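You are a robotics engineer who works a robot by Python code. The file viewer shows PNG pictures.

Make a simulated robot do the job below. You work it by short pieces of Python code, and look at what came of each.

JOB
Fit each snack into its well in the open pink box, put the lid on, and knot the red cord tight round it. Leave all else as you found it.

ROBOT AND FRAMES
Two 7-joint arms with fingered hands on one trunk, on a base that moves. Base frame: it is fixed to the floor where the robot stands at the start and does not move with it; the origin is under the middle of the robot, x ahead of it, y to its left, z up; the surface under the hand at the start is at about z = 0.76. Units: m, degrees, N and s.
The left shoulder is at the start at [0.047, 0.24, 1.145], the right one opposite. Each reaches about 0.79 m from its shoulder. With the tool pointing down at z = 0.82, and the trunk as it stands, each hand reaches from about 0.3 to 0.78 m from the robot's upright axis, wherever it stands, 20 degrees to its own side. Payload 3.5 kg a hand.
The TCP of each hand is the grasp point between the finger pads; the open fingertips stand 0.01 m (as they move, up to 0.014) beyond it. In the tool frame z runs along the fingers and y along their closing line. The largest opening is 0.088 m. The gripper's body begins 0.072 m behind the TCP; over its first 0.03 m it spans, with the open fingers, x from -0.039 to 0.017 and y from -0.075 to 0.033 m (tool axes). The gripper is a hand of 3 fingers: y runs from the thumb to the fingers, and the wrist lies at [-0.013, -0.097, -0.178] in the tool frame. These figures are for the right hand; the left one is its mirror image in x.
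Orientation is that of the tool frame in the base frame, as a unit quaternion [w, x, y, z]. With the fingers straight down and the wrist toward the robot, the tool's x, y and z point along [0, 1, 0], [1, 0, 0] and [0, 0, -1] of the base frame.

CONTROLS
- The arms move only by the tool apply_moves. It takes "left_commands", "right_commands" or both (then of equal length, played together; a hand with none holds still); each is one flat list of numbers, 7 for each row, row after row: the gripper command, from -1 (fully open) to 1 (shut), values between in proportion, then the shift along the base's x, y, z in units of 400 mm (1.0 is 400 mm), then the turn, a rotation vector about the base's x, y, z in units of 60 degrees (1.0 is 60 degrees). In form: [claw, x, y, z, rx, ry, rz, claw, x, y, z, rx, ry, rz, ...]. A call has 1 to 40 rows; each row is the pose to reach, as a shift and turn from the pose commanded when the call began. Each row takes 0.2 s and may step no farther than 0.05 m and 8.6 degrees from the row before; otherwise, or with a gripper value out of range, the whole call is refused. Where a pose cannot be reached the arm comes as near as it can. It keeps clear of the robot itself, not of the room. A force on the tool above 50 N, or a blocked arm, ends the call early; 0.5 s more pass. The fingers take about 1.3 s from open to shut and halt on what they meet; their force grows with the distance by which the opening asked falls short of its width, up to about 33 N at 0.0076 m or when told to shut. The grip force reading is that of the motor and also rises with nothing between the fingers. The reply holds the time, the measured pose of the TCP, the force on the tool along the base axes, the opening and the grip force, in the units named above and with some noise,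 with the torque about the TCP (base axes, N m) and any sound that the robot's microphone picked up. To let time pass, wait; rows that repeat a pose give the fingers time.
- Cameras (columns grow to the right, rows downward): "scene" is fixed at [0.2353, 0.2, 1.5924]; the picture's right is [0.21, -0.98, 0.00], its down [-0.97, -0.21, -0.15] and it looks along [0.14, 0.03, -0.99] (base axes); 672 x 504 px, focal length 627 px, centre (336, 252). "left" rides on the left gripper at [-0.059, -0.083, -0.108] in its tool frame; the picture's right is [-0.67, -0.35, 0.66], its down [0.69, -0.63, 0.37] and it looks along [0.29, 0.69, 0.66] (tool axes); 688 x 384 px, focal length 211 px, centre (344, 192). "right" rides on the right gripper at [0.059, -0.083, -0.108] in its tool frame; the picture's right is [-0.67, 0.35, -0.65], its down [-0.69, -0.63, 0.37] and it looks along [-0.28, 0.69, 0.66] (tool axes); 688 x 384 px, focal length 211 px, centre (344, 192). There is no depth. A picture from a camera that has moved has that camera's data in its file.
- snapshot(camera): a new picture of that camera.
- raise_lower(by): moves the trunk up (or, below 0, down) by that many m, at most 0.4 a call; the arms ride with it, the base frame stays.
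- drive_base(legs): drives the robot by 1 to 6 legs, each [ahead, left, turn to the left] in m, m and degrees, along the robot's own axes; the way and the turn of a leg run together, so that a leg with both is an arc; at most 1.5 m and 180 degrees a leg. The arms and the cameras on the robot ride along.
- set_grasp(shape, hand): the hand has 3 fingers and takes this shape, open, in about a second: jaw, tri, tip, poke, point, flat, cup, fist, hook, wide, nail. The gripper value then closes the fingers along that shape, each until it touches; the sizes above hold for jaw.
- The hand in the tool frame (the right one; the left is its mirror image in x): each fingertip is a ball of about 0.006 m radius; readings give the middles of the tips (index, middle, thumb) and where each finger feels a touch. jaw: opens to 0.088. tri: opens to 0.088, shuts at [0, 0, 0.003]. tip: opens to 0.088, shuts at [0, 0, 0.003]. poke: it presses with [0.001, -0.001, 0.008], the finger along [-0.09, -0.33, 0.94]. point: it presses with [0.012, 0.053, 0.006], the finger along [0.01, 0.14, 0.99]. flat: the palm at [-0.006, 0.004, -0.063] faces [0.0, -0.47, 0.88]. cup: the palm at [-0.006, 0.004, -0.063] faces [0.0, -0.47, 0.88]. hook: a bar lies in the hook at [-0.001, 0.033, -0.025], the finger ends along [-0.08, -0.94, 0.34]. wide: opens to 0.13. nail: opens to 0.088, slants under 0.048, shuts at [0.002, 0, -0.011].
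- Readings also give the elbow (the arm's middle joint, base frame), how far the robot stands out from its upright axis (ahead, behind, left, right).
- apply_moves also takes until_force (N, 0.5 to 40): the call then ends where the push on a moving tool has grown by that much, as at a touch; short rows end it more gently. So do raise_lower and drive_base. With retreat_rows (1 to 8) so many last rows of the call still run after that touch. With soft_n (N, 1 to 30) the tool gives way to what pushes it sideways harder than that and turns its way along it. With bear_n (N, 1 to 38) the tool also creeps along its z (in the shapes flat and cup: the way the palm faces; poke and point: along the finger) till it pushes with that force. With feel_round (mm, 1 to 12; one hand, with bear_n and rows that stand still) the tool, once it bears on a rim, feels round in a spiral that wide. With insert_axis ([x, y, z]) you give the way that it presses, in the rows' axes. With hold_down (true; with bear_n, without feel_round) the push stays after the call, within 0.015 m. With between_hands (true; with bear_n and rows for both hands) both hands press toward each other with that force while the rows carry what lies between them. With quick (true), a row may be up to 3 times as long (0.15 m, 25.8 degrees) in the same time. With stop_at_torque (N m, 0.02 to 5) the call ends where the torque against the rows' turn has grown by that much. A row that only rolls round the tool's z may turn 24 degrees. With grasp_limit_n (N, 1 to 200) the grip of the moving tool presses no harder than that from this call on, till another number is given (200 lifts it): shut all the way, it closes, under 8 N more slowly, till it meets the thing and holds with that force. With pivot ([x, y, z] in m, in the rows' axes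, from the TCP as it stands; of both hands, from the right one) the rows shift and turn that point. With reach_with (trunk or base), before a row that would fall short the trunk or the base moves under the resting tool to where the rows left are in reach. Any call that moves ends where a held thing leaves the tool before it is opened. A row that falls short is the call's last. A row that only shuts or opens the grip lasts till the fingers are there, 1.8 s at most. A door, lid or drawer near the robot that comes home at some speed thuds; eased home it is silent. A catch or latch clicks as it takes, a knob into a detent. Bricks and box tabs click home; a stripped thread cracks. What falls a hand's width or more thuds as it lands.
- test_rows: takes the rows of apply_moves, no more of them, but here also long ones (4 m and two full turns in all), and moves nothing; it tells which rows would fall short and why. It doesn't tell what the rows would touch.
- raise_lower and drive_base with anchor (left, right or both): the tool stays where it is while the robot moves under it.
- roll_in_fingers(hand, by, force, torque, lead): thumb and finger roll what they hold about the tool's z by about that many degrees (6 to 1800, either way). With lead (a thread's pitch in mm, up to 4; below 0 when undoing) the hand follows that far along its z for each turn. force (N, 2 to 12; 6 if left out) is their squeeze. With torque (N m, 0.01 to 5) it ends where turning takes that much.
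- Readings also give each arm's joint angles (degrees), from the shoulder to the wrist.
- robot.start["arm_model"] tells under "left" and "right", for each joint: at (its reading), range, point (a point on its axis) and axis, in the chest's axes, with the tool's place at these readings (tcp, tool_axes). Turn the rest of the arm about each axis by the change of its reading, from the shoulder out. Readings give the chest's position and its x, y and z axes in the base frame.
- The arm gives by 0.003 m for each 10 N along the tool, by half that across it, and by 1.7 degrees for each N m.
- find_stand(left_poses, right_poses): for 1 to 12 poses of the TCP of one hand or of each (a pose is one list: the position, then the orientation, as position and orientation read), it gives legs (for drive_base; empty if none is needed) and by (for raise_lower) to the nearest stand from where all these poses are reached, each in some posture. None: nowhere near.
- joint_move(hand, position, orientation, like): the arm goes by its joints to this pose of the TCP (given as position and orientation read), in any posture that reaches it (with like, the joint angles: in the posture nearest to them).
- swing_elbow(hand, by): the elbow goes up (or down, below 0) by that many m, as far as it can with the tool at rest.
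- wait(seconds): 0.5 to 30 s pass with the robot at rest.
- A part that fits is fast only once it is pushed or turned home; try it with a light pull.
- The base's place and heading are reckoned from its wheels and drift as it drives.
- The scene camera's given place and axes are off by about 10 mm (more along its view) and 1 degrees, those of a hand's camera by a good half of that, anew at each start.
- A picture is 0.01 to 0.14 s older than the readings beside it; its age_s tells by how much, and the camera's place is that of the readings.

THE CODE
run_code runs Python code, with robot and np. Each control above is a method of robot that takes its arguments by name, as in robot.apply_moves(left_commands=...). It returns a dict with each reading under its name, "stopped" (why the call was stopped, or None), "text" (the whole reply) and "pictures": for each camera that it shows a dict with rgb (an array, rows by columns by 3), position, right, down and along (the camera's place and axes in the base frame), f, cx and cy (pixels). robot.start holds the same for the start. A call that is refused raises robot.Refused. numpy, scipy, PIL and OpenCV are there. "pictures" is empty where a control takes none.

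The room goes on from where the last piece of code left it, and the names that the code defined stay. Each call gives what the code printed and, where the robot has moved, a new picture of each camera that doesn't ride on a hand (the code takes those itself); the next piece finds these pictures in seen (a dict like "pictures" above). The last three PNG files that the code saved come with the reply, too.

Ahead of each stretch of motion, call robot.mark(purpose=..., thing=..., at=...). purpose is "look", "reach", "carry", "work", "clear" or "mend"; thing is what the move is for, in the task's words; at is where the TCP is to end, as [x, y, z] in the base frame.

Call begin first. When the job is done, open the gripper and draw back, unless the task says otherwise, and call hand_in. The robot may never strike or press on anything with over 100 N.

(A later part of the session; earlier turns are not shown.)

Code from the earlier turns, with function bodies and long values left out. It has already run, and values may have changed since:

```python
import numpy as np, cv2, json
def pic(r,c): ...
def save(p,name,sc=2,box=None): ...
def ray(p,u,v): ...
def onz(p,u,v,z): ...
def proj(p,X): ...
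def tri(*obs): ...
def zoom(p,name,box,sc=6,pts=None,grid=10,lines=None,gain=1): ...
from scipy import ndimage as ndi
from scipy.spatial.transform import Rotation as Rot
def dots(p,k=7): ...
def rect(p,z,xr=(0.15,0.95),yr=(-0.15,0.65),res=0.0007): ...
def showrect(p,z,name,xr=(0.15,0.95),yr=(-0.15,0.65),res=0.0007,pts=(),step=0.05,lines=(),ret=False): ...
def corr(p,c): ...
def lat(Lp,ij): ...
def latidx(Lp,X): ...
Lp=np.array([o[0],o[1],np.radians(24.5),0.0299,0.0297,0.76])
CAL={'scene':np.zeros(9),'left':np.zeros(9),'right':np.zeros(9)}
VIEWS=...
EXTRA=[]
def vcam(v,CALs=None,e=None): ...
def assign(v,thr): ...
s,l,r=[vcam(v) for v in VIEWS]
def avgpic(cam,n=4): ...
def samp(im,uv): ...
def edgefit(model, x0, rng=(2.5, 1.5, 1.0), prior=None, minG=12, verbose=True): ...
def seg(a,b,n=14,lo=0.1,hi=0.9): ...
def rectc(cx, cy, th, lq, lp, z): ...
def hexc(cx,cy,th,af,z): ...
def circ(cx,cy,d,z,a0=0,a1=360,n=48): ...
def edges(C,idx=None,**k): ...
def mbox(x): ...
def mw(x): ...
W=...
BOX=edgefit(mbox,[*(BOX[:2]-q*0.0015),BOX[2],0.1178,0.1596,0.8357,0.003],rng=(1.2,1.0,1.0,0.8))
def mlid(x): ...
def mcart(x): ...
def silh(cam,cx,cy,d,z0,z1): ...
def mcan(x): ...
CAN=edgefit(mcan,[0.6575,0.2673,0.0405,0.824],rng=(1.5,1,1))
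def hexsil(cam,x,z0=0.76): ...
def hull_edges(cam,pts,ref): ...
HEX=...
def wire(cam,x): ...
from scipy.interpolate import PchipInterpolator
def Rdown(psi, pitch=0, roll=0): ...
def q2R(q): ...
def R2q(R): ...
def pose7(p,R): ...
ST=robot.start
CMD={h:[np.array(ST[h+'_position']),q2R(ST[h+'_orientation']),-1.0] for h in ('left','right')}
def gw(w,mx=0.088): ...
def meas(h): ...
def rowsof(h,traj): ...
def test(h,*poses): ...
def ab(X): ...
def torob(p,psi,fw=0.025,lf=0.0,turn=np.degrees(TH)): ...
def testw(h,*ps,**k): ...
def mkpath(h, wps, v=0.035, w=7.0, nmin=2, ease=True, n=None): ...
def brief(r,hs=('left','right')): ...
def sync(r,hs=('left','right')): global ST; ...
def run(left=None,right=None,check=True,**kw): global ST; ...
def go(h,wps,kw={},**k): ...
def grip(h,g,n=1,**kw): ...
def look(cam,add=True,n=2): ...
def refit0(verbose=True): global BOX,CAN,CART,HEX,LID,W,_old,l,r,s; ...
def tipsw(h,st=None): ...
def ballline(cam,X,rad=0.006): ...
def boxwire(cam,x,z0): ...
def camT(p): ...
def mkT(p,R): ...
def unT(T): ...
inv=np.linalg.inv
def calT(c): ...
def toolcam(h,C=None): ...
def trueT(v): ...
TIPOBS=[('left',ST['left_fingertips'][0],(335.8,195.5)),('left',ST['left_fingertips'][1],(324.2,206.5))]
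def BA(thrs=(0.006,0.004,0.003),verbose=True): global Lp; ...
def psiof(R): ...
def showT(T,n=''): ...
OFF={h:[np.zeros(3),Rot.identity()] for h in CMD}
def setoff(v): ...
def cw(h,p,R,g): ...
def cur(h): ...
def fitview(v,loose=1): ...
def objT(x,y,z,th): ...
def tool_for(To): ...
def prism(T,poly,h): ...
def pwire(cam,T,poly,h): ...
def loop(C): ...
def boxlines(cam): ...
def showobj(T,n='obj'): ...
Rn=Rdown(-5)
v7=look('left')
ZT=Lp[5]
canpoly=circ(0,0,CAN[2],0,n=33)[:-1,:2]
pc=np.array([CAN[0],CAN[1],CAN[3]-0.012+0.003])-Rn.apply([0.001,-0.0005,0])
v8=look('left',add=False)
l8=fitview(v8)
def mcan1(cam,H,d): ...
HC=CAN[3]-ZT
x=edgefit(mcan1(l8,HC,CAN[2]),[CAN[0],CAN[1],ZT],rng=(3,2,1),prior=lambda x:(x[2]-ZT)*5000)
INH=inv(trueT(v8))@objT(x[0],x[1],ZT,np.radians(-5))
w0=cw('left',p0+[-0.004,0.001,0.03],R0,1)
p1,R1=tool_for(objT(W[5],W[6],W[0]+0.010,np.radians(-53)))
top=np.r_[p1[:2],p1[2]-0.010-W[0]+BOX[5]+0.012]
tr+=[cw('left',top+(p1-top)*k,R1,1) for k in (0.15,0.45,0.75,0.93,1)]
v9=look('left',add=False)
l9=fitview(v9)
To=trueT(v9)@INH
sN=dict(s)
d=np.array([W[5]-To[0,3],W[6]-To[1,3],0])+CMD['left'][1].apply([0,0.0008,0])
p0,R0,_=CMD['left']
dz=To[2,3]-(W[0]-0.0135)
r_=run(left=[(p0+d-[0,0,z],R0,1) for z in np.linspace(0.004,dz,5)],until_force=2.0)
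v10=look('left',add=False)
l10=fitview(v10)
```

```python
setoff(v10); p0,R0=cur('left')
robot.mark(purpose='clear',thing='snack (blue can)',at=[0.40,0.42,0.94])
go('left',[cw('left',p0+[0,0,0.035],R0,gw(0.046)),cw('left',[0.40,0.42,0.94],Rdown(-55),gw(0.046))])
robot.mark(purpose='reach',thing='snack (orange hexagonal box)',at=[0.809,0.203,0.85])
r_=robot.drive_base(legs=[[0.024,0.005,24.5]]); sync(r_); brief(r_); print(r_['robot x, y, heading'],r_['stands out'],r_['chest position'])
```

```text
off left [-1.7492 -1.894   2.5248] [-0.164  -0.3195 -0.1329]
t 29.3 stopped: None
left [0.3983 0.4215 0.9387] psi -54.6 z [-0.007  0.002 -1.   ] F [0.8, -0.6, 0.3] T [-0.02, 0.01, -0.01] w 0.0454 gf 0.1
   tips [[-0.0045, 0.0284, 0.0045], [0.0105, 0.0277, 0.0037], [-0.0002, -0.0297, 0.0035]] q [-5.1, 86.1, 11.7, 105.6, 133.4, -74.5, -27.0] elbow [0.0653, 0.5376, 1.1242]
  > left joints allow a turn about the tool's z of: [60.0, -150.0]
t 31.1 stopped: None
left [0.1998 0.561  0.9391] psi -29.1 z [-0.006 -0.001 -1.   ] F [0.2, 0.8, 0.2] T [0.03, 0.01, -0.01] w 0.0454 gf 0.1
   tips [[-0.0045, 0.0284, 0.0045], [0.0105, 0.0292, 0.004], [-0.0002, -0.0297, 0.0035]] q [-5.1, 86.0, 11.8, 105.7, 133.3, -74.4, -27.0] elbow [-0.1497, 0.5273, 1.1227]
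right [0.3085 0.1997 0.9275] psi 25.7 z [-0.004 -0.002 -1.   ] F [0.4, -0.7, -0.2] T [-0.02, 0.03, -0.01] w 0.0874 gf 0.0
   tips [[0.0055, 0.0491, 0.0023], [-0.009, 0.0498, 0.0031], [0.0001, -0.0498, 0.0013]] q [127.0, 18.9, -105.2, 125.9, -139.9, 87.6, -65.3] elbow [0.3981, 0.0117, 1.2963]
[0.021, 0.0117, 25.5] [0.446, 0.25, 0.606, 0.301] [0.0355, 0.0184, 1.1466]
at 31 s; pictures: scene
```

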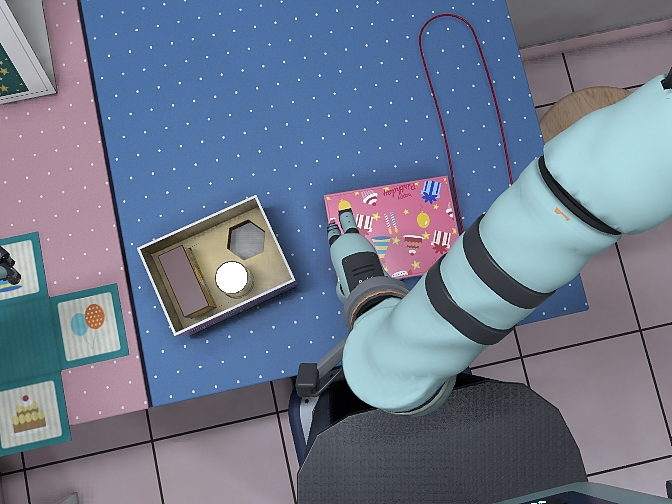

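```python
vl=look('left',add=False); vr=look('right',add=False)
ll=fitview(vl,4); rr=fitview(vr,4)
for v in (vl,vr):
    T0=camT(corr(v['p'],CAL[v['cam']])); T1=camT(vcam(v)); D=T1@inv(T0); print(v['cam'],T1[:3,3]-T0[:3,3],np.degrees(Rot.from_matrix(D[:3,:3]).as_rotvec()))
    showT(trueT(v),'true'); print(ST[v['cam']+'_position'])
save(ll,'a.png');save(rr,'b.png')
test('right',([HEX[0],HEX[1],0.82],Rdown(18.6)))
test('right',([HEX[0],HEX[1],0.85],Rdown(18.6)))
print(robot.find_stand(right_poses=[pose7([HEX[0],HEX[1],0.82],Rdown(18.6)),pose7([HEX[0]-0.01,HEX[1],0.85],Rdown(18.6))])['text'])
```

```text
left 67 / 67 rms 0.13 e [-0.9  0.7  1.2  0.7 -1.  -0.1]
right 140 / 148 rms 0.12 e [-0.9 -0.6  1.1 -1.   0.5  1.5]
left [ 0.0013  0.0008 -0.0005] [-0.0158 -0.069  -0.0021]
true [0.2022 0.5596 0.9393] psi -29.35 z [-0.0064 -0.0015 -1.    ]
[0.1998, 0.561, 0.9391]
right [ 0.0004  0.001  -0.0011] [ 0.0229  0.0022 -0.1044]
true [0.3077 0.2    0.9264] psi 25.58 z [-0.0026 -0.0031 -1.    ]
[0.3085, 0.1997, 0.9275]
right right hand would fall short: row 1 (row 1: the arm is stretched; short by 0.062 m and 1.0 degrees; the last pose is in reach with the trunk moved by -0.2 m; with reach_with the robot looks for a place from which the rows are in reach)
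right fingertips at the last pose, as now bent (base frame): [[0.853, 0.221, 0.819], [0.859, 0.208, 0.818], [0.761, 0.185, 0.82]]
right right hand would fall short: row 1 (row 1: the arm is stretched; short by 0.054 m and 1.0 degrees; the last pose is in reach with the trunk moved by -0.2 m; with reach_with the robot looks for a place from which the rows are in reach)
right fingertips at the last pose, as now bent (base frame): [[0.853, 0.221, 0.849], [0.859, 0.208, 0.848], [0.761, 0.185, 0.85]]
legs: [[0.0, 0.0, 15.0]]
by: -0.2
at 31 s; pictures: scene, a.png, b.png
```

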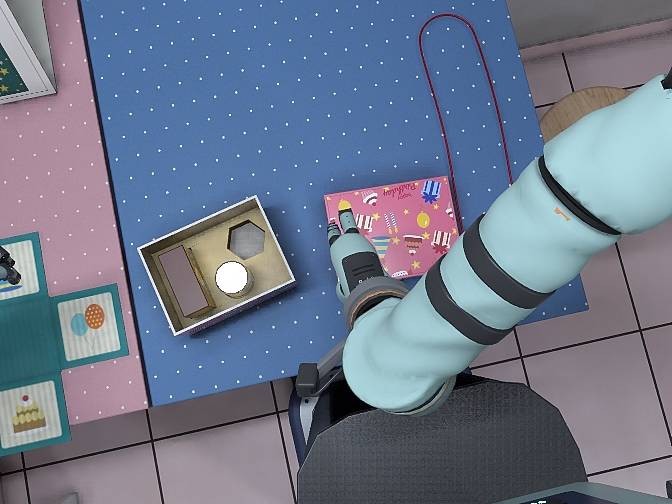

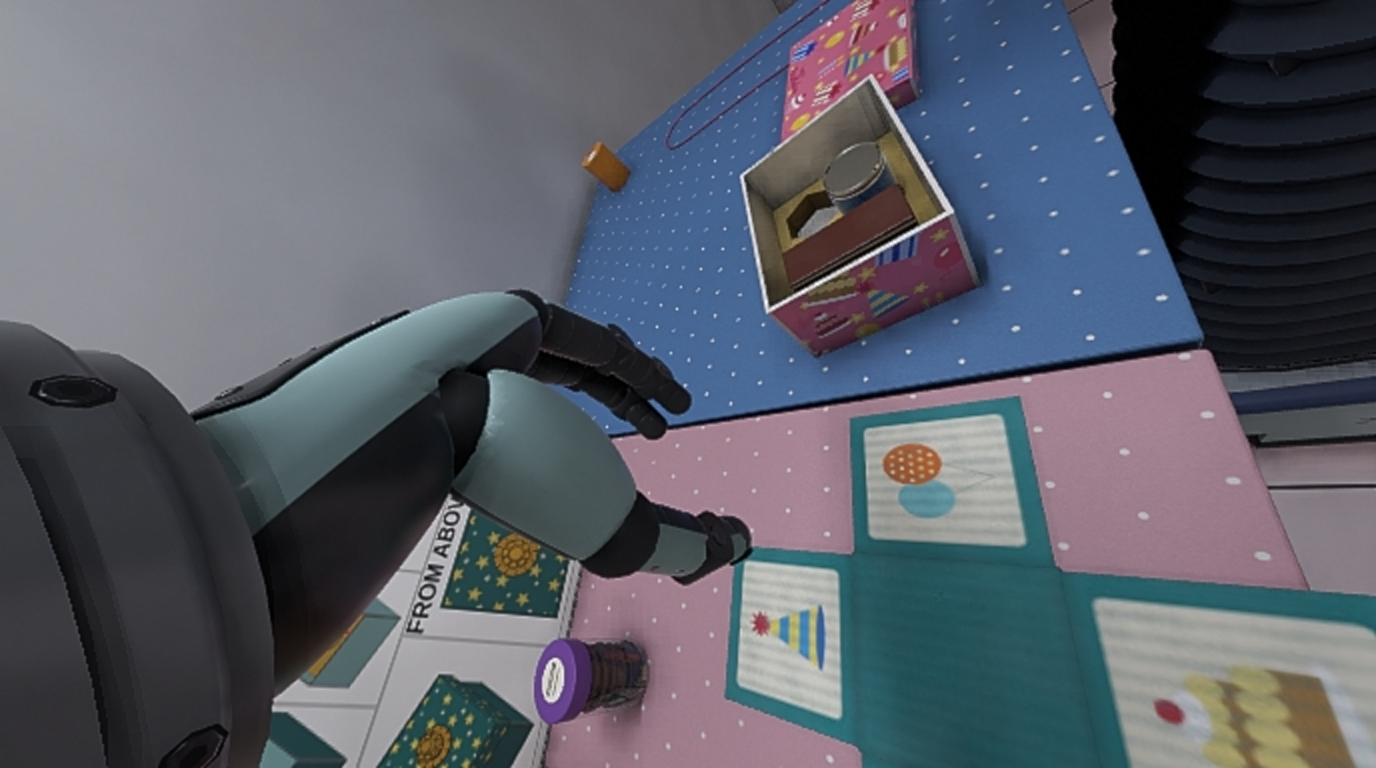

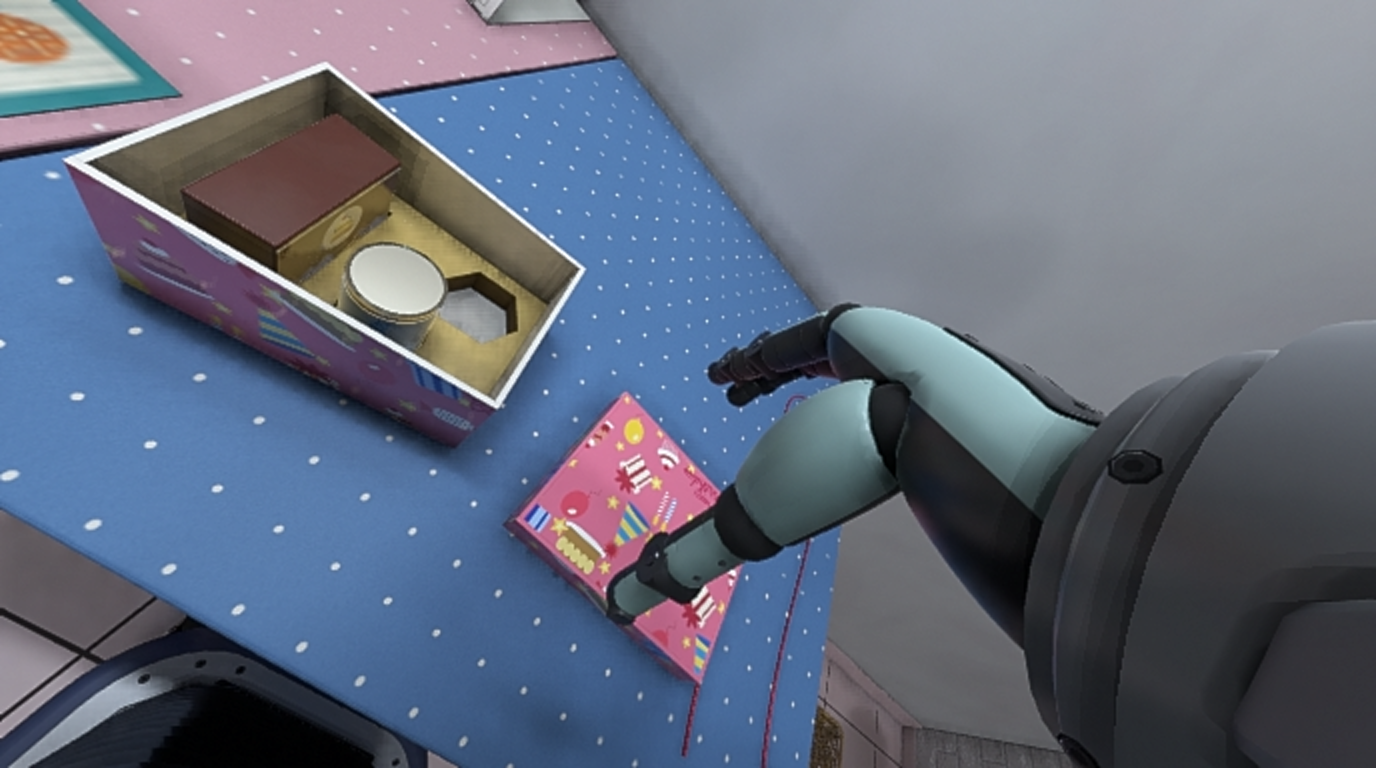

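```python
VIEWS+= [vl,vr]
Rh=Rdown(np.degrees(HEX[2]))
go('right',[([0.52,0.15,0.93],Rdown(22),gw(0.075)),([0.70,0.166,0.895],Rh,gw(0.064))])
r_=robot.raise_lower(by=-0.21,anchor='both'); sync(r_); brief(r_); print(r_['chest position'],r_['chest axes'],r_['trunk travel left (down, up)'],r_['stands out'])
test('right',([HEX[0]-0.01,HEX[1]-0.003,0.855],Rh),([HEX[0],HEX[1],0.82],Rh))
vr=look('right'); rr=fitview(vr); save(rr,'a.png')
```

```text
t 35.0 stopped: None
right [0.6969 0.1658 0.894 ] psi 18.8 z [ 0.002 -0.004 -1.   ] F [0.9, 0.8, -0.1] T [0.04, -0.01, 0.02] w 0.0649 gf 0.0
   tips [[0.0048, 0.0377, 0.0031], [-0.0093, 0.0379, 0.0027], [0.0, -0.0389, 0.0035]] q [105.3, 38.8, -116.3, 69.6, -116.4, 46.9, -116.1] elbow [0.4783, -0.0984, 1.2079]
  > right joints allow a turn about the tool's z of: [60.0, -30.0]
t 38.1 stopped: None
left [0.2002 0.5612 0.9394] psi -29.1 z [-0.003 -0.002 -1.   ] F [0.0, 0.4, 0.2] T [0.0, 0.02, 0.0] w 0.0454 gf 0.1
   tips [[-0.0045, 0.0284, 0.0045], [0.0105, 0.0292, 0.004], [-0.0002, -0.0297, 0.0035]] q [-21.1, 86.7, 73.4, 109.0, 159.0, -107.9, 0.3] elbow [-0.1192, 0.5436, 0.9769]
right [0.6978 0.1657 0.8961] psi 18.8 z [ 0.004 -0.001 -1.   ] F [-0.1, -0.2, -0.2] T [0.03, 0.03, 0.0] w 0.0649 gf 0.2
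   tips [[0.0048, 0.0377, 0.0031], [-0.0093, 0.0379, 0.0027], [0.0, -0.0389, 0.0035]] q [144.1, 59.7, -115.5, 93.5, -112.0, 67.4, -126.2] elbow [0.5117, -0.1447, 1.1382]
  > left hand out of reach, approached as far as the arm can: row 1
[0.1031, 0.049, 0.9685] [[0.832, 0.3977, -0.3868], [-0.4317, 0.902, -0.0012], [0.3484, 0.1679, 0.9222]] [-0.066, 0.389] [0.737, 0.25, 0.603, 0.426]
right every row is in reach
right fingertips at the last pose, as now bent (base frame): [[0.844, 0.219, 0.815], [0.849, 0.206, 0.815], [0.773, 0.19, 0.815]]
right 102 / 104 rms 0.12 e [-0.1  1.8 -0.8 -0.4 -2.   0.5]
at 38 s; pictures: scene, a.png
```

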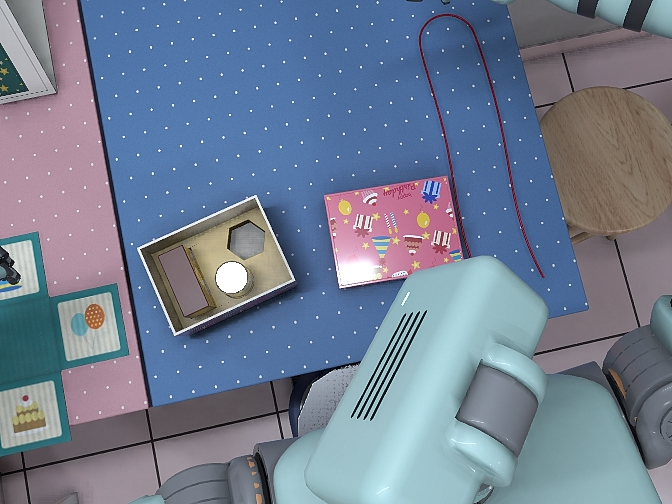

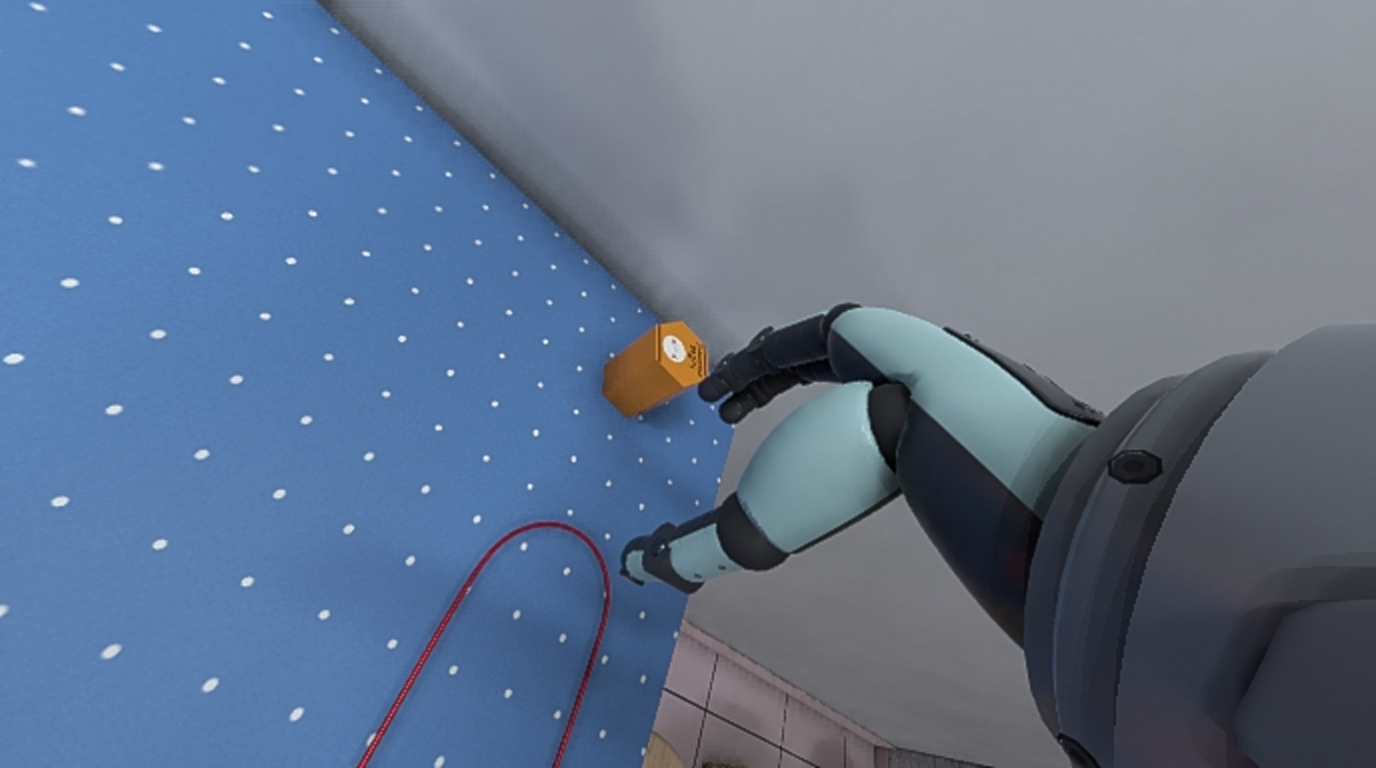

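```python
tc=toolcam('right'); tc['rgb']=rr['rgb']
zoom(tc,'a.png',(290,150,400,230),10,lines=[ballline(tc,np.array(X),0.0052) for X in ST['right_fingertips']]+wire(rr,HEX),gain=1.8)
print([proj(tc,X) for X in ST['right_fingertips']])
def scene(n=3):
    q=dict(vcam(VIEWS[0])); q['rgb']=avgpic('scene',n)['rgb']; return q
sN=scene()
def redmap(im):
    im=np.asarray(im,np.float32); R_,G_,B_=im[...,0],im[...,1],im[...,2]
    return (R_-G_)/(R_+G_+20)
def snap_curve(cam,uv,step=3,rng=3.0,it=2):
    uv=np.array(uv,float); red=ndi.gaussian_filter(redmap(cam['rgb']),0.6)
    for _ in range(it):
        d=np.r_[0,np.cumsum(np.linalg.norm(np.diff(uv,axis=0),axis=1))]; t=np.linspace(0,d[-1],max(3,int(d[-1]/step)+1))
        uv=PchipInterpolator(d,uv)(t); tg=np.gradient(ndi.gaussian_filter1d(uv,1,axis=0,mode='nearest'),axis=0); tg/=np.linalg.norm(tg,axis=1,keepdims=True); n=np.c_[-tg[:,1],tg[:,0]]
        ss=np.arange(-rng,rng+.01,0.25); Q=uv[:,None]+n[:,None]*ss[None,:,None]
        pr=ndi.map_coordinates(red,[Q[...,1],Q[...,0]],order=1,mode='nearest'); w=np.clip(pr-(pr.max(1,keepdims=True)*0.6+pr.min(1,keepdims=True)*0.4),0,None)+1e-9
        uv=uv+n*ndi.gaussian_filter1d((w*ss).sum(1)/w.sum(1),0.8,mode='nearest')[:,None]
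    return uv
def clen(X): return np.linalg.norm(np.diff(X,axis=0),axis=1).sum()
uv=snap_curve(sN,[(463,238),(452,175),(443,135),(432,95),(422,55),(419.5,38),(426,22),(445,14),(465,21),(475,37),(488,80),(500,125),(510,185),(519,218),(531,250),(543,277)])
C0=np.array([onz(sN,u,v,ZT+0.002) for u,v in uv]); eA=onz(r,280.5,278,ZT+0.002)
C0=np.vstack([eA,onz(s,482,285,ZT+.002),onz(s,472,262,ZT+.002),C0]); print('len',clen(C0),'ends',C0[0],C0[-1],ab(C0[[0,-1]]))
dd=np.r_[0,np.cumsum(np.linalg.norm(np.diff(C0,axis=0),axis=1))]
for f in np.linspace(0,1,11): print(round(f,2),ab(np.array([np.interp(f*dd[-1],dd,C0[:,k]) for k in range(3)])))
zoom(sN,'b.png',(400,0,600,300),3,lines=[proj(sN,C0)])
zoom(rr,'c.png',(160,240,340,384),7,gain=1.3)
```

```text
[array([351.7301, 193.5007]), array([362.6783, 204.152 ]), array([315.7327, 277.6742])]
len 0.834907003886312 ends [0.3395 0.0112 0.763 ] [ 0.3741 -0.0634  0.763 ] [[ 0.3138 -0.1302]
 [ 0.3144 -0.2124]]
0.0 [ 0.3138 -0.1302]
0.1 [ 0.3966 -0.1205]
0.2 [ 0.4799 -0.1254]
0.3 [ 0.5633 -0.1283]
0.4 [ 0.6467 -0.1251]
0.5 [ 0.7077 -0.1652]
0.6 [ 0.647  -0.2072]
0.7 [ 0.5635 -0.2096]
0.8 [ 0.4802 -0.2051]
0.9 [ 0.3969 -0.2012]
1.0 [ 0.3144 -0.2124]
at 38 s; pictures: a.png, b.png, c.png
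```

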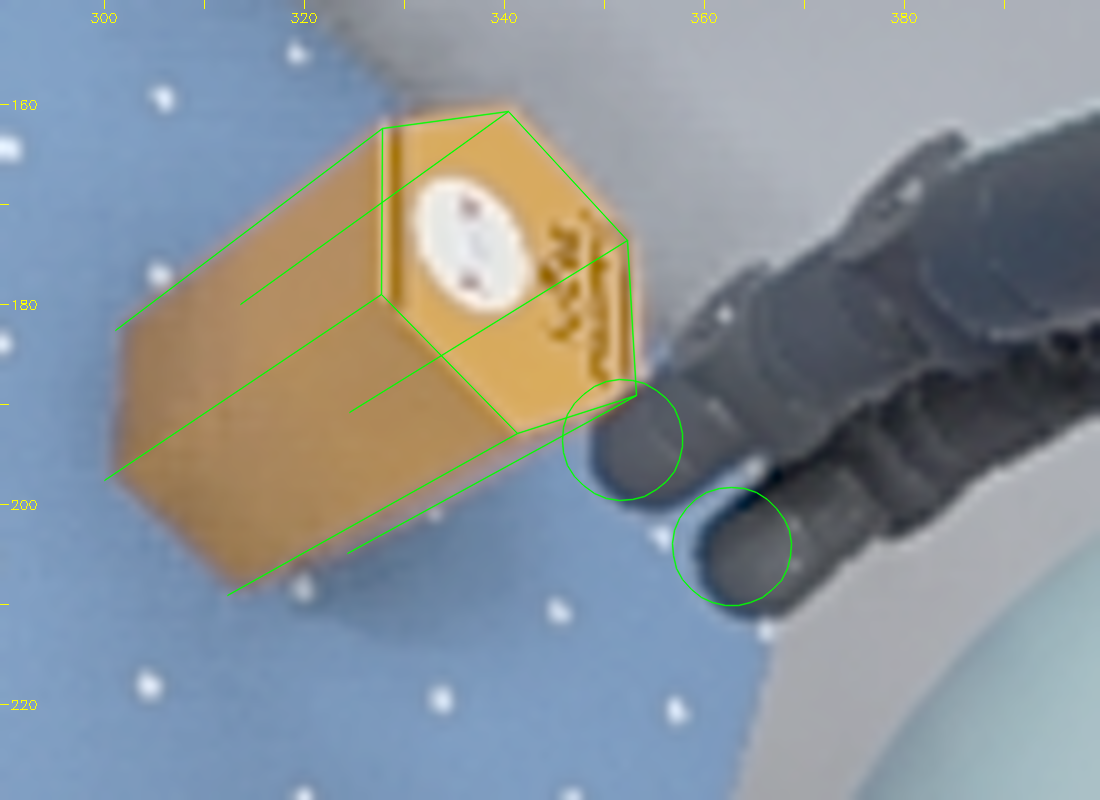

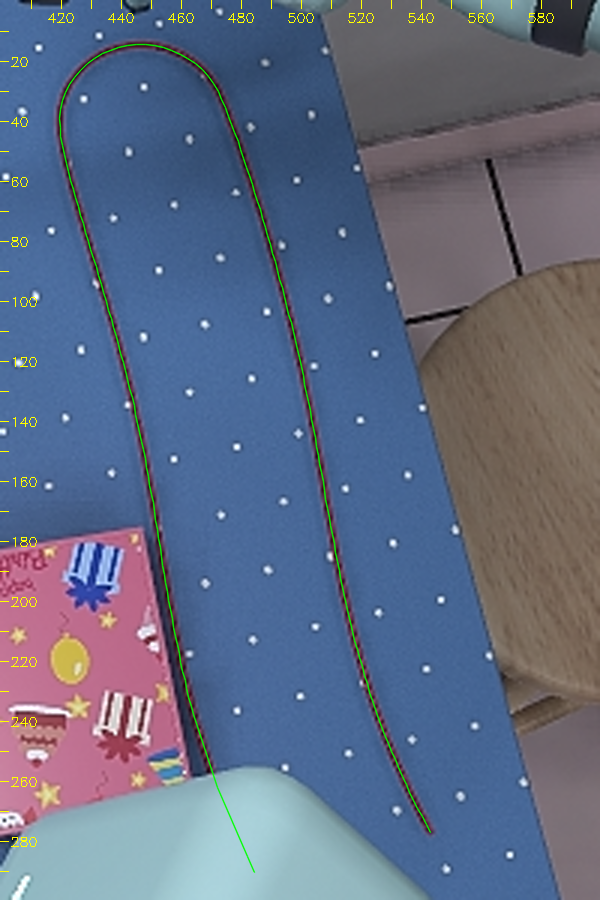

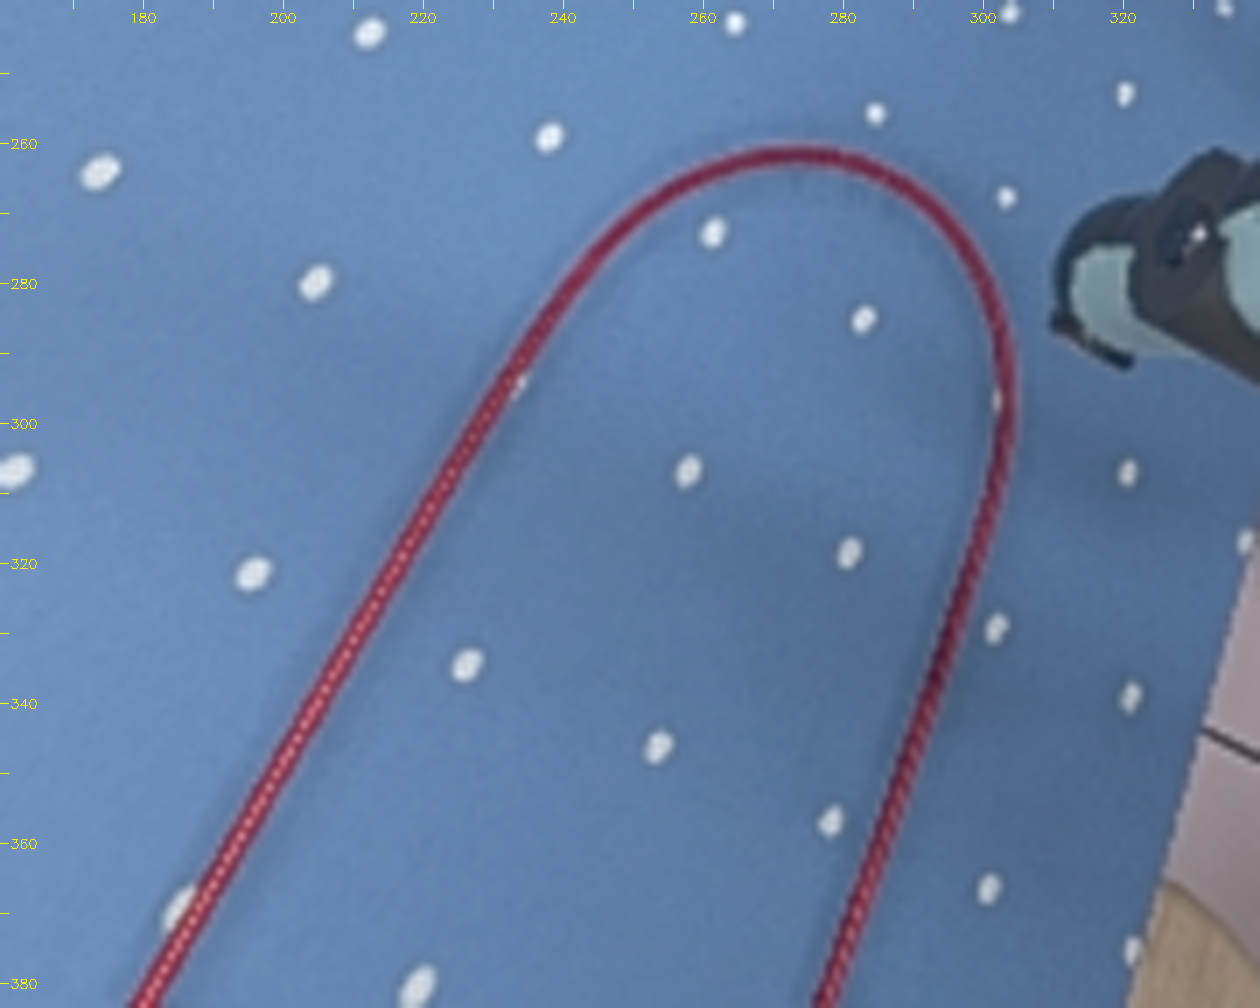

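```python
TIPOBS+=[('right',ST['right_fingertips'][0],(354.5,194.3)),('right',ST['right_fingertips'][1],(365.3,205.3))]
BA(thrs=(0.004,0.003)); refit0(); ZT=Lp[5]; print(EXTRA[0](Lp,CAL))
rr=vcam(vr); l7=vcam(v7)
for it in range(2):
    ref=hexsil(None,HEX,ZT); HEX=edgefit(lambda x:sum([hull_edges(c,hexsil(c,x,ZT),ref) for c in (l,r,rr,l7)],[]),HEX,rng=(1.5,))
print(HEX,np.degrees(HEX[2])); HEX0=HEX.copy()
setoff(vr); Rh=Rdown(np.degrees(HEX[2]))
ph=np.array([HEX[0],HEX[1],HEX[4]-0.010+0.003])-Rh.apply([-0.001,-0.001,0])
robot.mark(purpose='reach',thing='snack (orange hexagonal box)',at=list(ph))
go('right',[cw('right',ph+[-0.025,-0.008,0.052],Rh,gw(0.064)),cw('right',ph+[0,0,0.028],Rh,gw(0.062))])
vr=look('right'); rr=fitview(vr); showT(trueT(vr),'true'); print(ph)
hpoly=[c[:2] for c in hexc(0,0,0,HEX[3],0)]; HH=HEX[4]-ZT
zoom(rr,'a.png',(220,140,420,330),5,lines=pwire(rr,objT(HEX[0],HEX[1],ZT,HEX[2]),hpoly,HH),gain=1.3)
```

```text
lattice [0.4887 0.2962 0.4302 0.0299 0.0298 0.7597] 24.649973274604918
scene [-6.4952 -4.4003 -6.3069] [-0.8017  0.915  -0.1024] [-0.0001 -0.4996 -0.4984]
left [2.961  1.1542 2.2611] [ 0.2261 -0.2489 -0.1654] [-0.0003 -0.468  -0.5599]
right [-1.7483 -0.0538 -7.2595] [ 0.1811 -0.526  -0.2396] [-0.0001 -0.4915 -0.4947]
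scene 220 222 rms 0.12 [-0. -0. -0. -0.  0. -0.]
left 145 152 rms 0.09 [-0.4  0.4 -0.3  1.  -0.7 -0.4]
right 114 126 rms 0.10 [ 1.1  0.  -0.4  0.4 -0.4 -1.4]
left 124 125 rms 0.13 [ 1.7  0.2  1.6  0.   0.1 -0.1]
left 124 124 rms 0.14 [ 1.2 -0.4 -0.3 -1.1 -0.6 -1.1]
left 107 109 rms 0.13 [-0.3  0.3  0.1 -0.2 -3.5  0.5]
left 113 113 rms 0.17 [ 0.3  0.1 -0.2  1.3  1.3  1. ]
left 90 91 rms 0.14 [-0.9  1.1 -0.6 -2.8  3.7 -0.5]
left 83 84 rms 0.17 [-1.3  0.5 -0.9 -0.2 -0.5 -0.2]
left 67 67 rms 0.13 [-0.1  0.7  0.8  0.2 -0.7 -0. ]
right 140 148 rms 0.12 [ 0.5  0.   0.9 -1.   1.7  0.7]
right 102 104 rms 0.12 [ 0.7  1.5 -1.1 -0.3 -0.8 -0.1]
BOX [0.2938 0.3565 0.6465 0.118  0.1598 0.8356 0.0031]
W [0.7842 0.3373 0.3355 0.647  0.0476 0.2816 0.3347 0.0441 0.2668 0.3925 0.6443 0.0862 0.0365]
LID [0.3905 0.1483 0.3779 0.126  0.1679 0.7825]
CART [0.5352 0.1866 0.426  0.0327 0.0832 0.8249]
CAN [0.6585 0.2704 0.0407 0.8255]
HEX [0.81   0.2043 0.3265 0.0438 0.8259]
[ 1.0278 -0.5834 -1.0137 -0.2186 -0.556  -0.047  -0.2024 -0.4384]
n 247 med 0.2 rms 0.42
n 243 med 0.19 rms 0.39
[0.8107 0.2046 0.3414 0.0441 0.8258] 19.559107944782543
off right [-0.3655 -0.1426  0.7528] [-0.0456 -0.0044 -0.0933]
t 39.9 stopped: None
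right [0.8133 0.2053 0.8448] psi 19.2 z [-0.006  0.002 -1.   ] F [0.6, 0.3, 0.5] T [-0.01, 0.0, 0.0] w 0.063 gf 0.0
   tips [[0.0049, 0.0375, 0.0032], [-0.0095, 0.0369, 0.0034], [-0.0007, -0.038, 0.003]] q [126.6, 42.9, -109.4, 52.0, -100.0, 60.6, -150.0] elbow [0.5376, -0.0609, 1.0596]
  > right joints allow a turn about the tool's z of: [40.0, -10.0]
right 53 / 55 rms 0.17 e [ 1.2  2.  -0.6 -0.2 -0.1 -0.4]
true [0.8121 0.2055 0.8446] psi 19.28 z [-0.0049 -0.0004 -1.    ]
[0.8114 0.2059 0.8188]
at 40 s; pictures: scene, a.png
```

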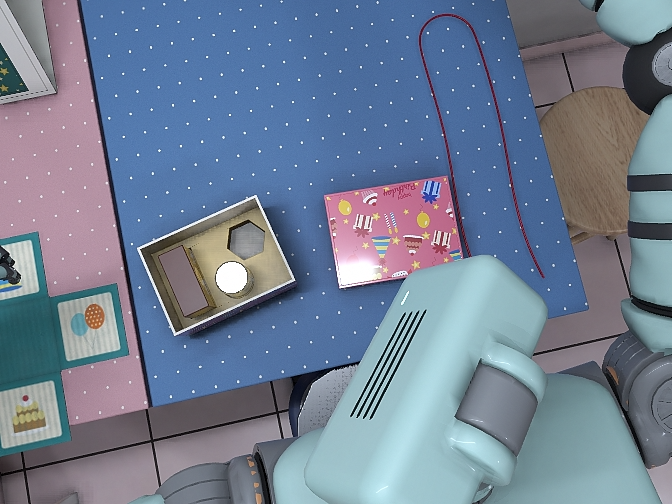

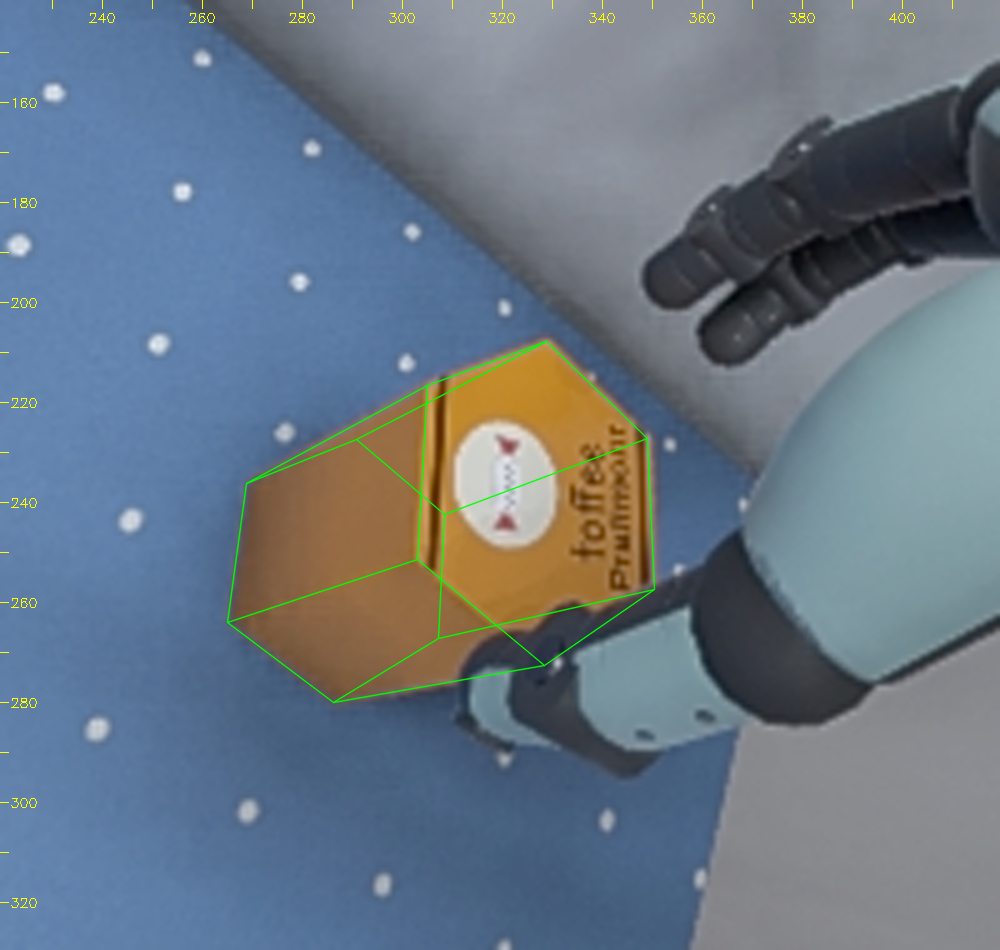

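```python
setoff(vr)
go('right',[cw('right',ph+[0,0,0.0005],Rh,gw(0.058))],v=0.012)
grip('right',1.0,grasp_limit_n=10)
vr=look('right',add=False); rr=fitview(vr); showT(trueT(vr),'true')
def mhex1(cam):
    def m(x):
        B,C=prism(objT(x[0],x[1],x[3],x[2]),hpoly,HH); pts=np.array(C+B)
        return hull_edges(cam,pts,ref)
    return m
x=np.array([HEX[0],HEX[1],HEX[2],ZT])
for it in range(3):
    B,C=prism(objT(x[0],x[1],x[3],x[2]),hpoly,HH); ref=np.array(C+B)
    x=edgefit(mhex1(rr),x,rng=(2 if it==0 else 1.2,),prior=lambda x:(x[3]-ZT)*5000)
print(x,np.degrees(x[2]))
INH=inv(trueT(vr))@objT(x[0],x[1],ZT,x[2]); print(INH[:3,3])
zoom(rr,'a.png',(230,140,430,330),5,lines=pwire(rr,trueT(vr)@INH,hpoly,HH),gain=1.3)
bq=np.degrees(BOX[2])
test('right',([0.80,0.2,0.85],Rh),([0.65,0.2,0.91],Rdown(45)),([0.45,0.29,0.92],Rdown(80)),([W[1],W[2],0.92],Rdown(bq+60)),([W[1],W[2],0.83],Rdown(bq+60)))
```

```text
off right [ 0.3545 -0.5322 -1.4468] [-0.071   0.2782 -0.3681]
t 41.1 stopped: None
right [0.8111 0.2066 0.8189] psi 19.7 z [ 0.001  0.002 -1.   ] F [-0.3, -0.7, 0.8] T [0.02, 0.02, 0.01] w 0.0579 gf 0.2
   tips [[0.005, 0.0351, 0.004], [-0.009, 0.0343, 0.0035], [-0.0001, -0.0362, 0.0031]] q [124.6, 42.9, -109.9, 54.0, -101.7, 57.5, -146.3] elbow [0.5421, -0.0638, 1.0452]
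  > right joints allow a turn about the tool's z of: [40.0, -10.0]
t 42.5 stopped: None
right [0.811  0.2066 0.8187] psi 19.7 z [-0.002  0.001 -1.   ] F [0.2, -1.0, 0.4] T [-0.01, 0.0, -0.01] w 0.0398 gf 9.7
   tips [[0.0054, 0.0246, 0.0033], [-0.0089, 0.0257, 0.0027], [0.0006, -0.0279, 0.0024]] q [124.6, 42.9, -109.9, 54.1, -101.7, 57.5, -146.2] elbow [0.5421, -0.0638, 1.0452]
  > left_mean force: [-0.17, 0.12, -0.17]
  > right_mean force: [0.01, -0.14, -0.08]
  > right_touch: [[0.0047, 0.021, 0.0026], [-0.0089, 0.0213, 0.0031], [-0.0001, -0.0234, 0.0027]]
  > right joints allow a turn about the tool's z of: [40.0, -10.0]
right 48 / 49 rms 0.17 e [ 1.   0.7 -1.  -2.1  0.1  1.1]
true [0.8108 0.2061 0.819 ] psi 19.66 z [ 0.0013 -0.0009 -1.    ]
n 50 med 0.24 rms 0.42
n 47 med 0.19 rms 0.36
n 48 med 0.19 rms 0.39
[0.8115 0.2052 0.3458 0.7597] 19.81414191125845
[-0.001   0.0003  0.0593]
right every row is in reach
right fingertips at the last pose, as now bent (base frame): [[0.33, 0.359, 0.825], [0.344, 0.361, 0.825], [0.341, 0.307, 0.826]]
at 43 s; pictures: scene, a.png
```

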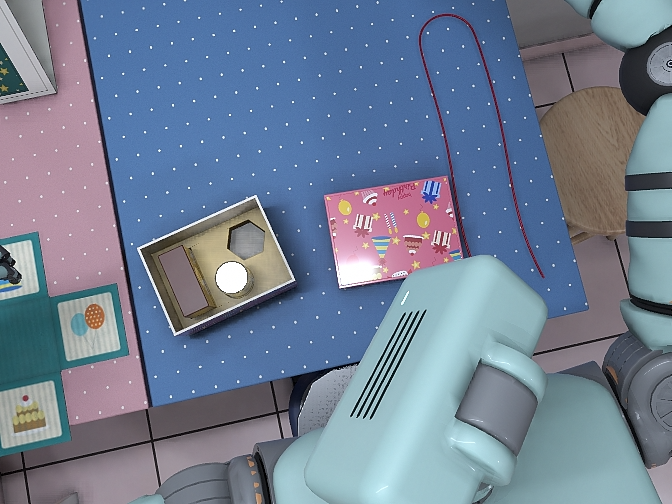

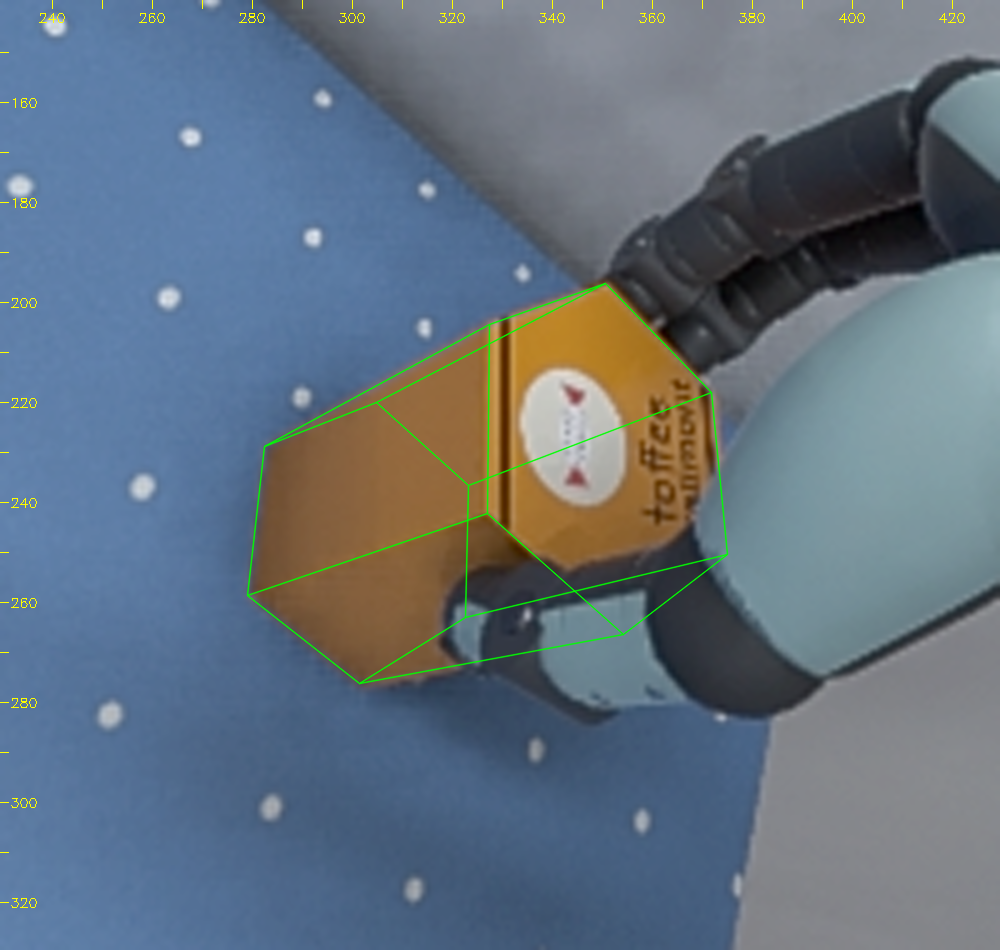

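```python
VIEWS.append(vr); setoff(vr); p0,R0=cur('right')
thh=np.radians(bq+60)
p1,R1=tool_for(objT(W[1],W[2],W[0]+0.010,thh))
robot.mark(purpose='carry',thing='snack (orange hexagonal box)',at=list(p1-[0,0,0.018]))
top=np.r_[p1[:2],p1[2]-0.010-W[0]+BOX[5]+0.014]
tr=mkpath('right',[cw('right',p0+[-0.006,-0.002,0.03],R0,1),cw('right',[0.66,0.21,0.905],Rdown(45),1),cw('right',[0.44,0.295,0.922],Rdown(85),1),cw('right',top,R1,1)])
tr+=[cw('right',top+(p1-top)*k,R1,1) for k in (0.15,0.45,0.75,0.93,1)]
run(right=tr)
vr=look('right'); rr=fitview(vr); To=trueT(vr)@INH; showobj(To); print(W[1:3],W[0],bq+60)
zoom(rr,'a.png',(200,120,430,330),5,lines=pwire(rr,To,hpoly,HH)+boxlines(rr),gain=1.4)
sN=scene(); zoom(sN,'b.png',(120,180,315,345),5,lines=pwire(sN,To,hpoly,HH)+boxlines(sN),gain=1.3)
```

```text
off right [-0.1849 -0.3088 -1.8296] [-0.1222  0.2012 -0.2628]
t 47.6 stopped: None
right [0.3374 0.3333 0.853 ] psi 97.1 z [ 0.002  0.002 -1.   ] F [0.0, 0.0, -1.3] T [0.03, -0.02, 0.02] w 0.0388 gf 10.4
   tips [[0.0058, 0.0242, 0.0037], [-0.008, 0.0249, 0.0032], [-0.0002, -0.028, 0.0021]] q [140.2, 33.0, -94.2, 109.3, -102.9, 44.2, -148.2] elbow [0.4896, -0.0043, 1.1254]
  > right_touch: [[0.0046, 0.0212, 0.0041], [-0.0089, 0.0206, 0.0024], [0.0003, -0.024, 0.0026]]
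  > right joints allow a turn about the tool's z of: [80.0, -10.0]
right 94 / 94 rms 0.15 e [-0.6  2.8 -3.5 -1.3 -1.7  2.4]
obj [0.3395 0.3313 0.7938] yaw 97.09 up [-0.0002 -0.0001  1.    ]
[0.3373 0.3355] 0.7842110476205866 97.03968209615118
at 48 s; pictures: scene, a.png, b.png
```

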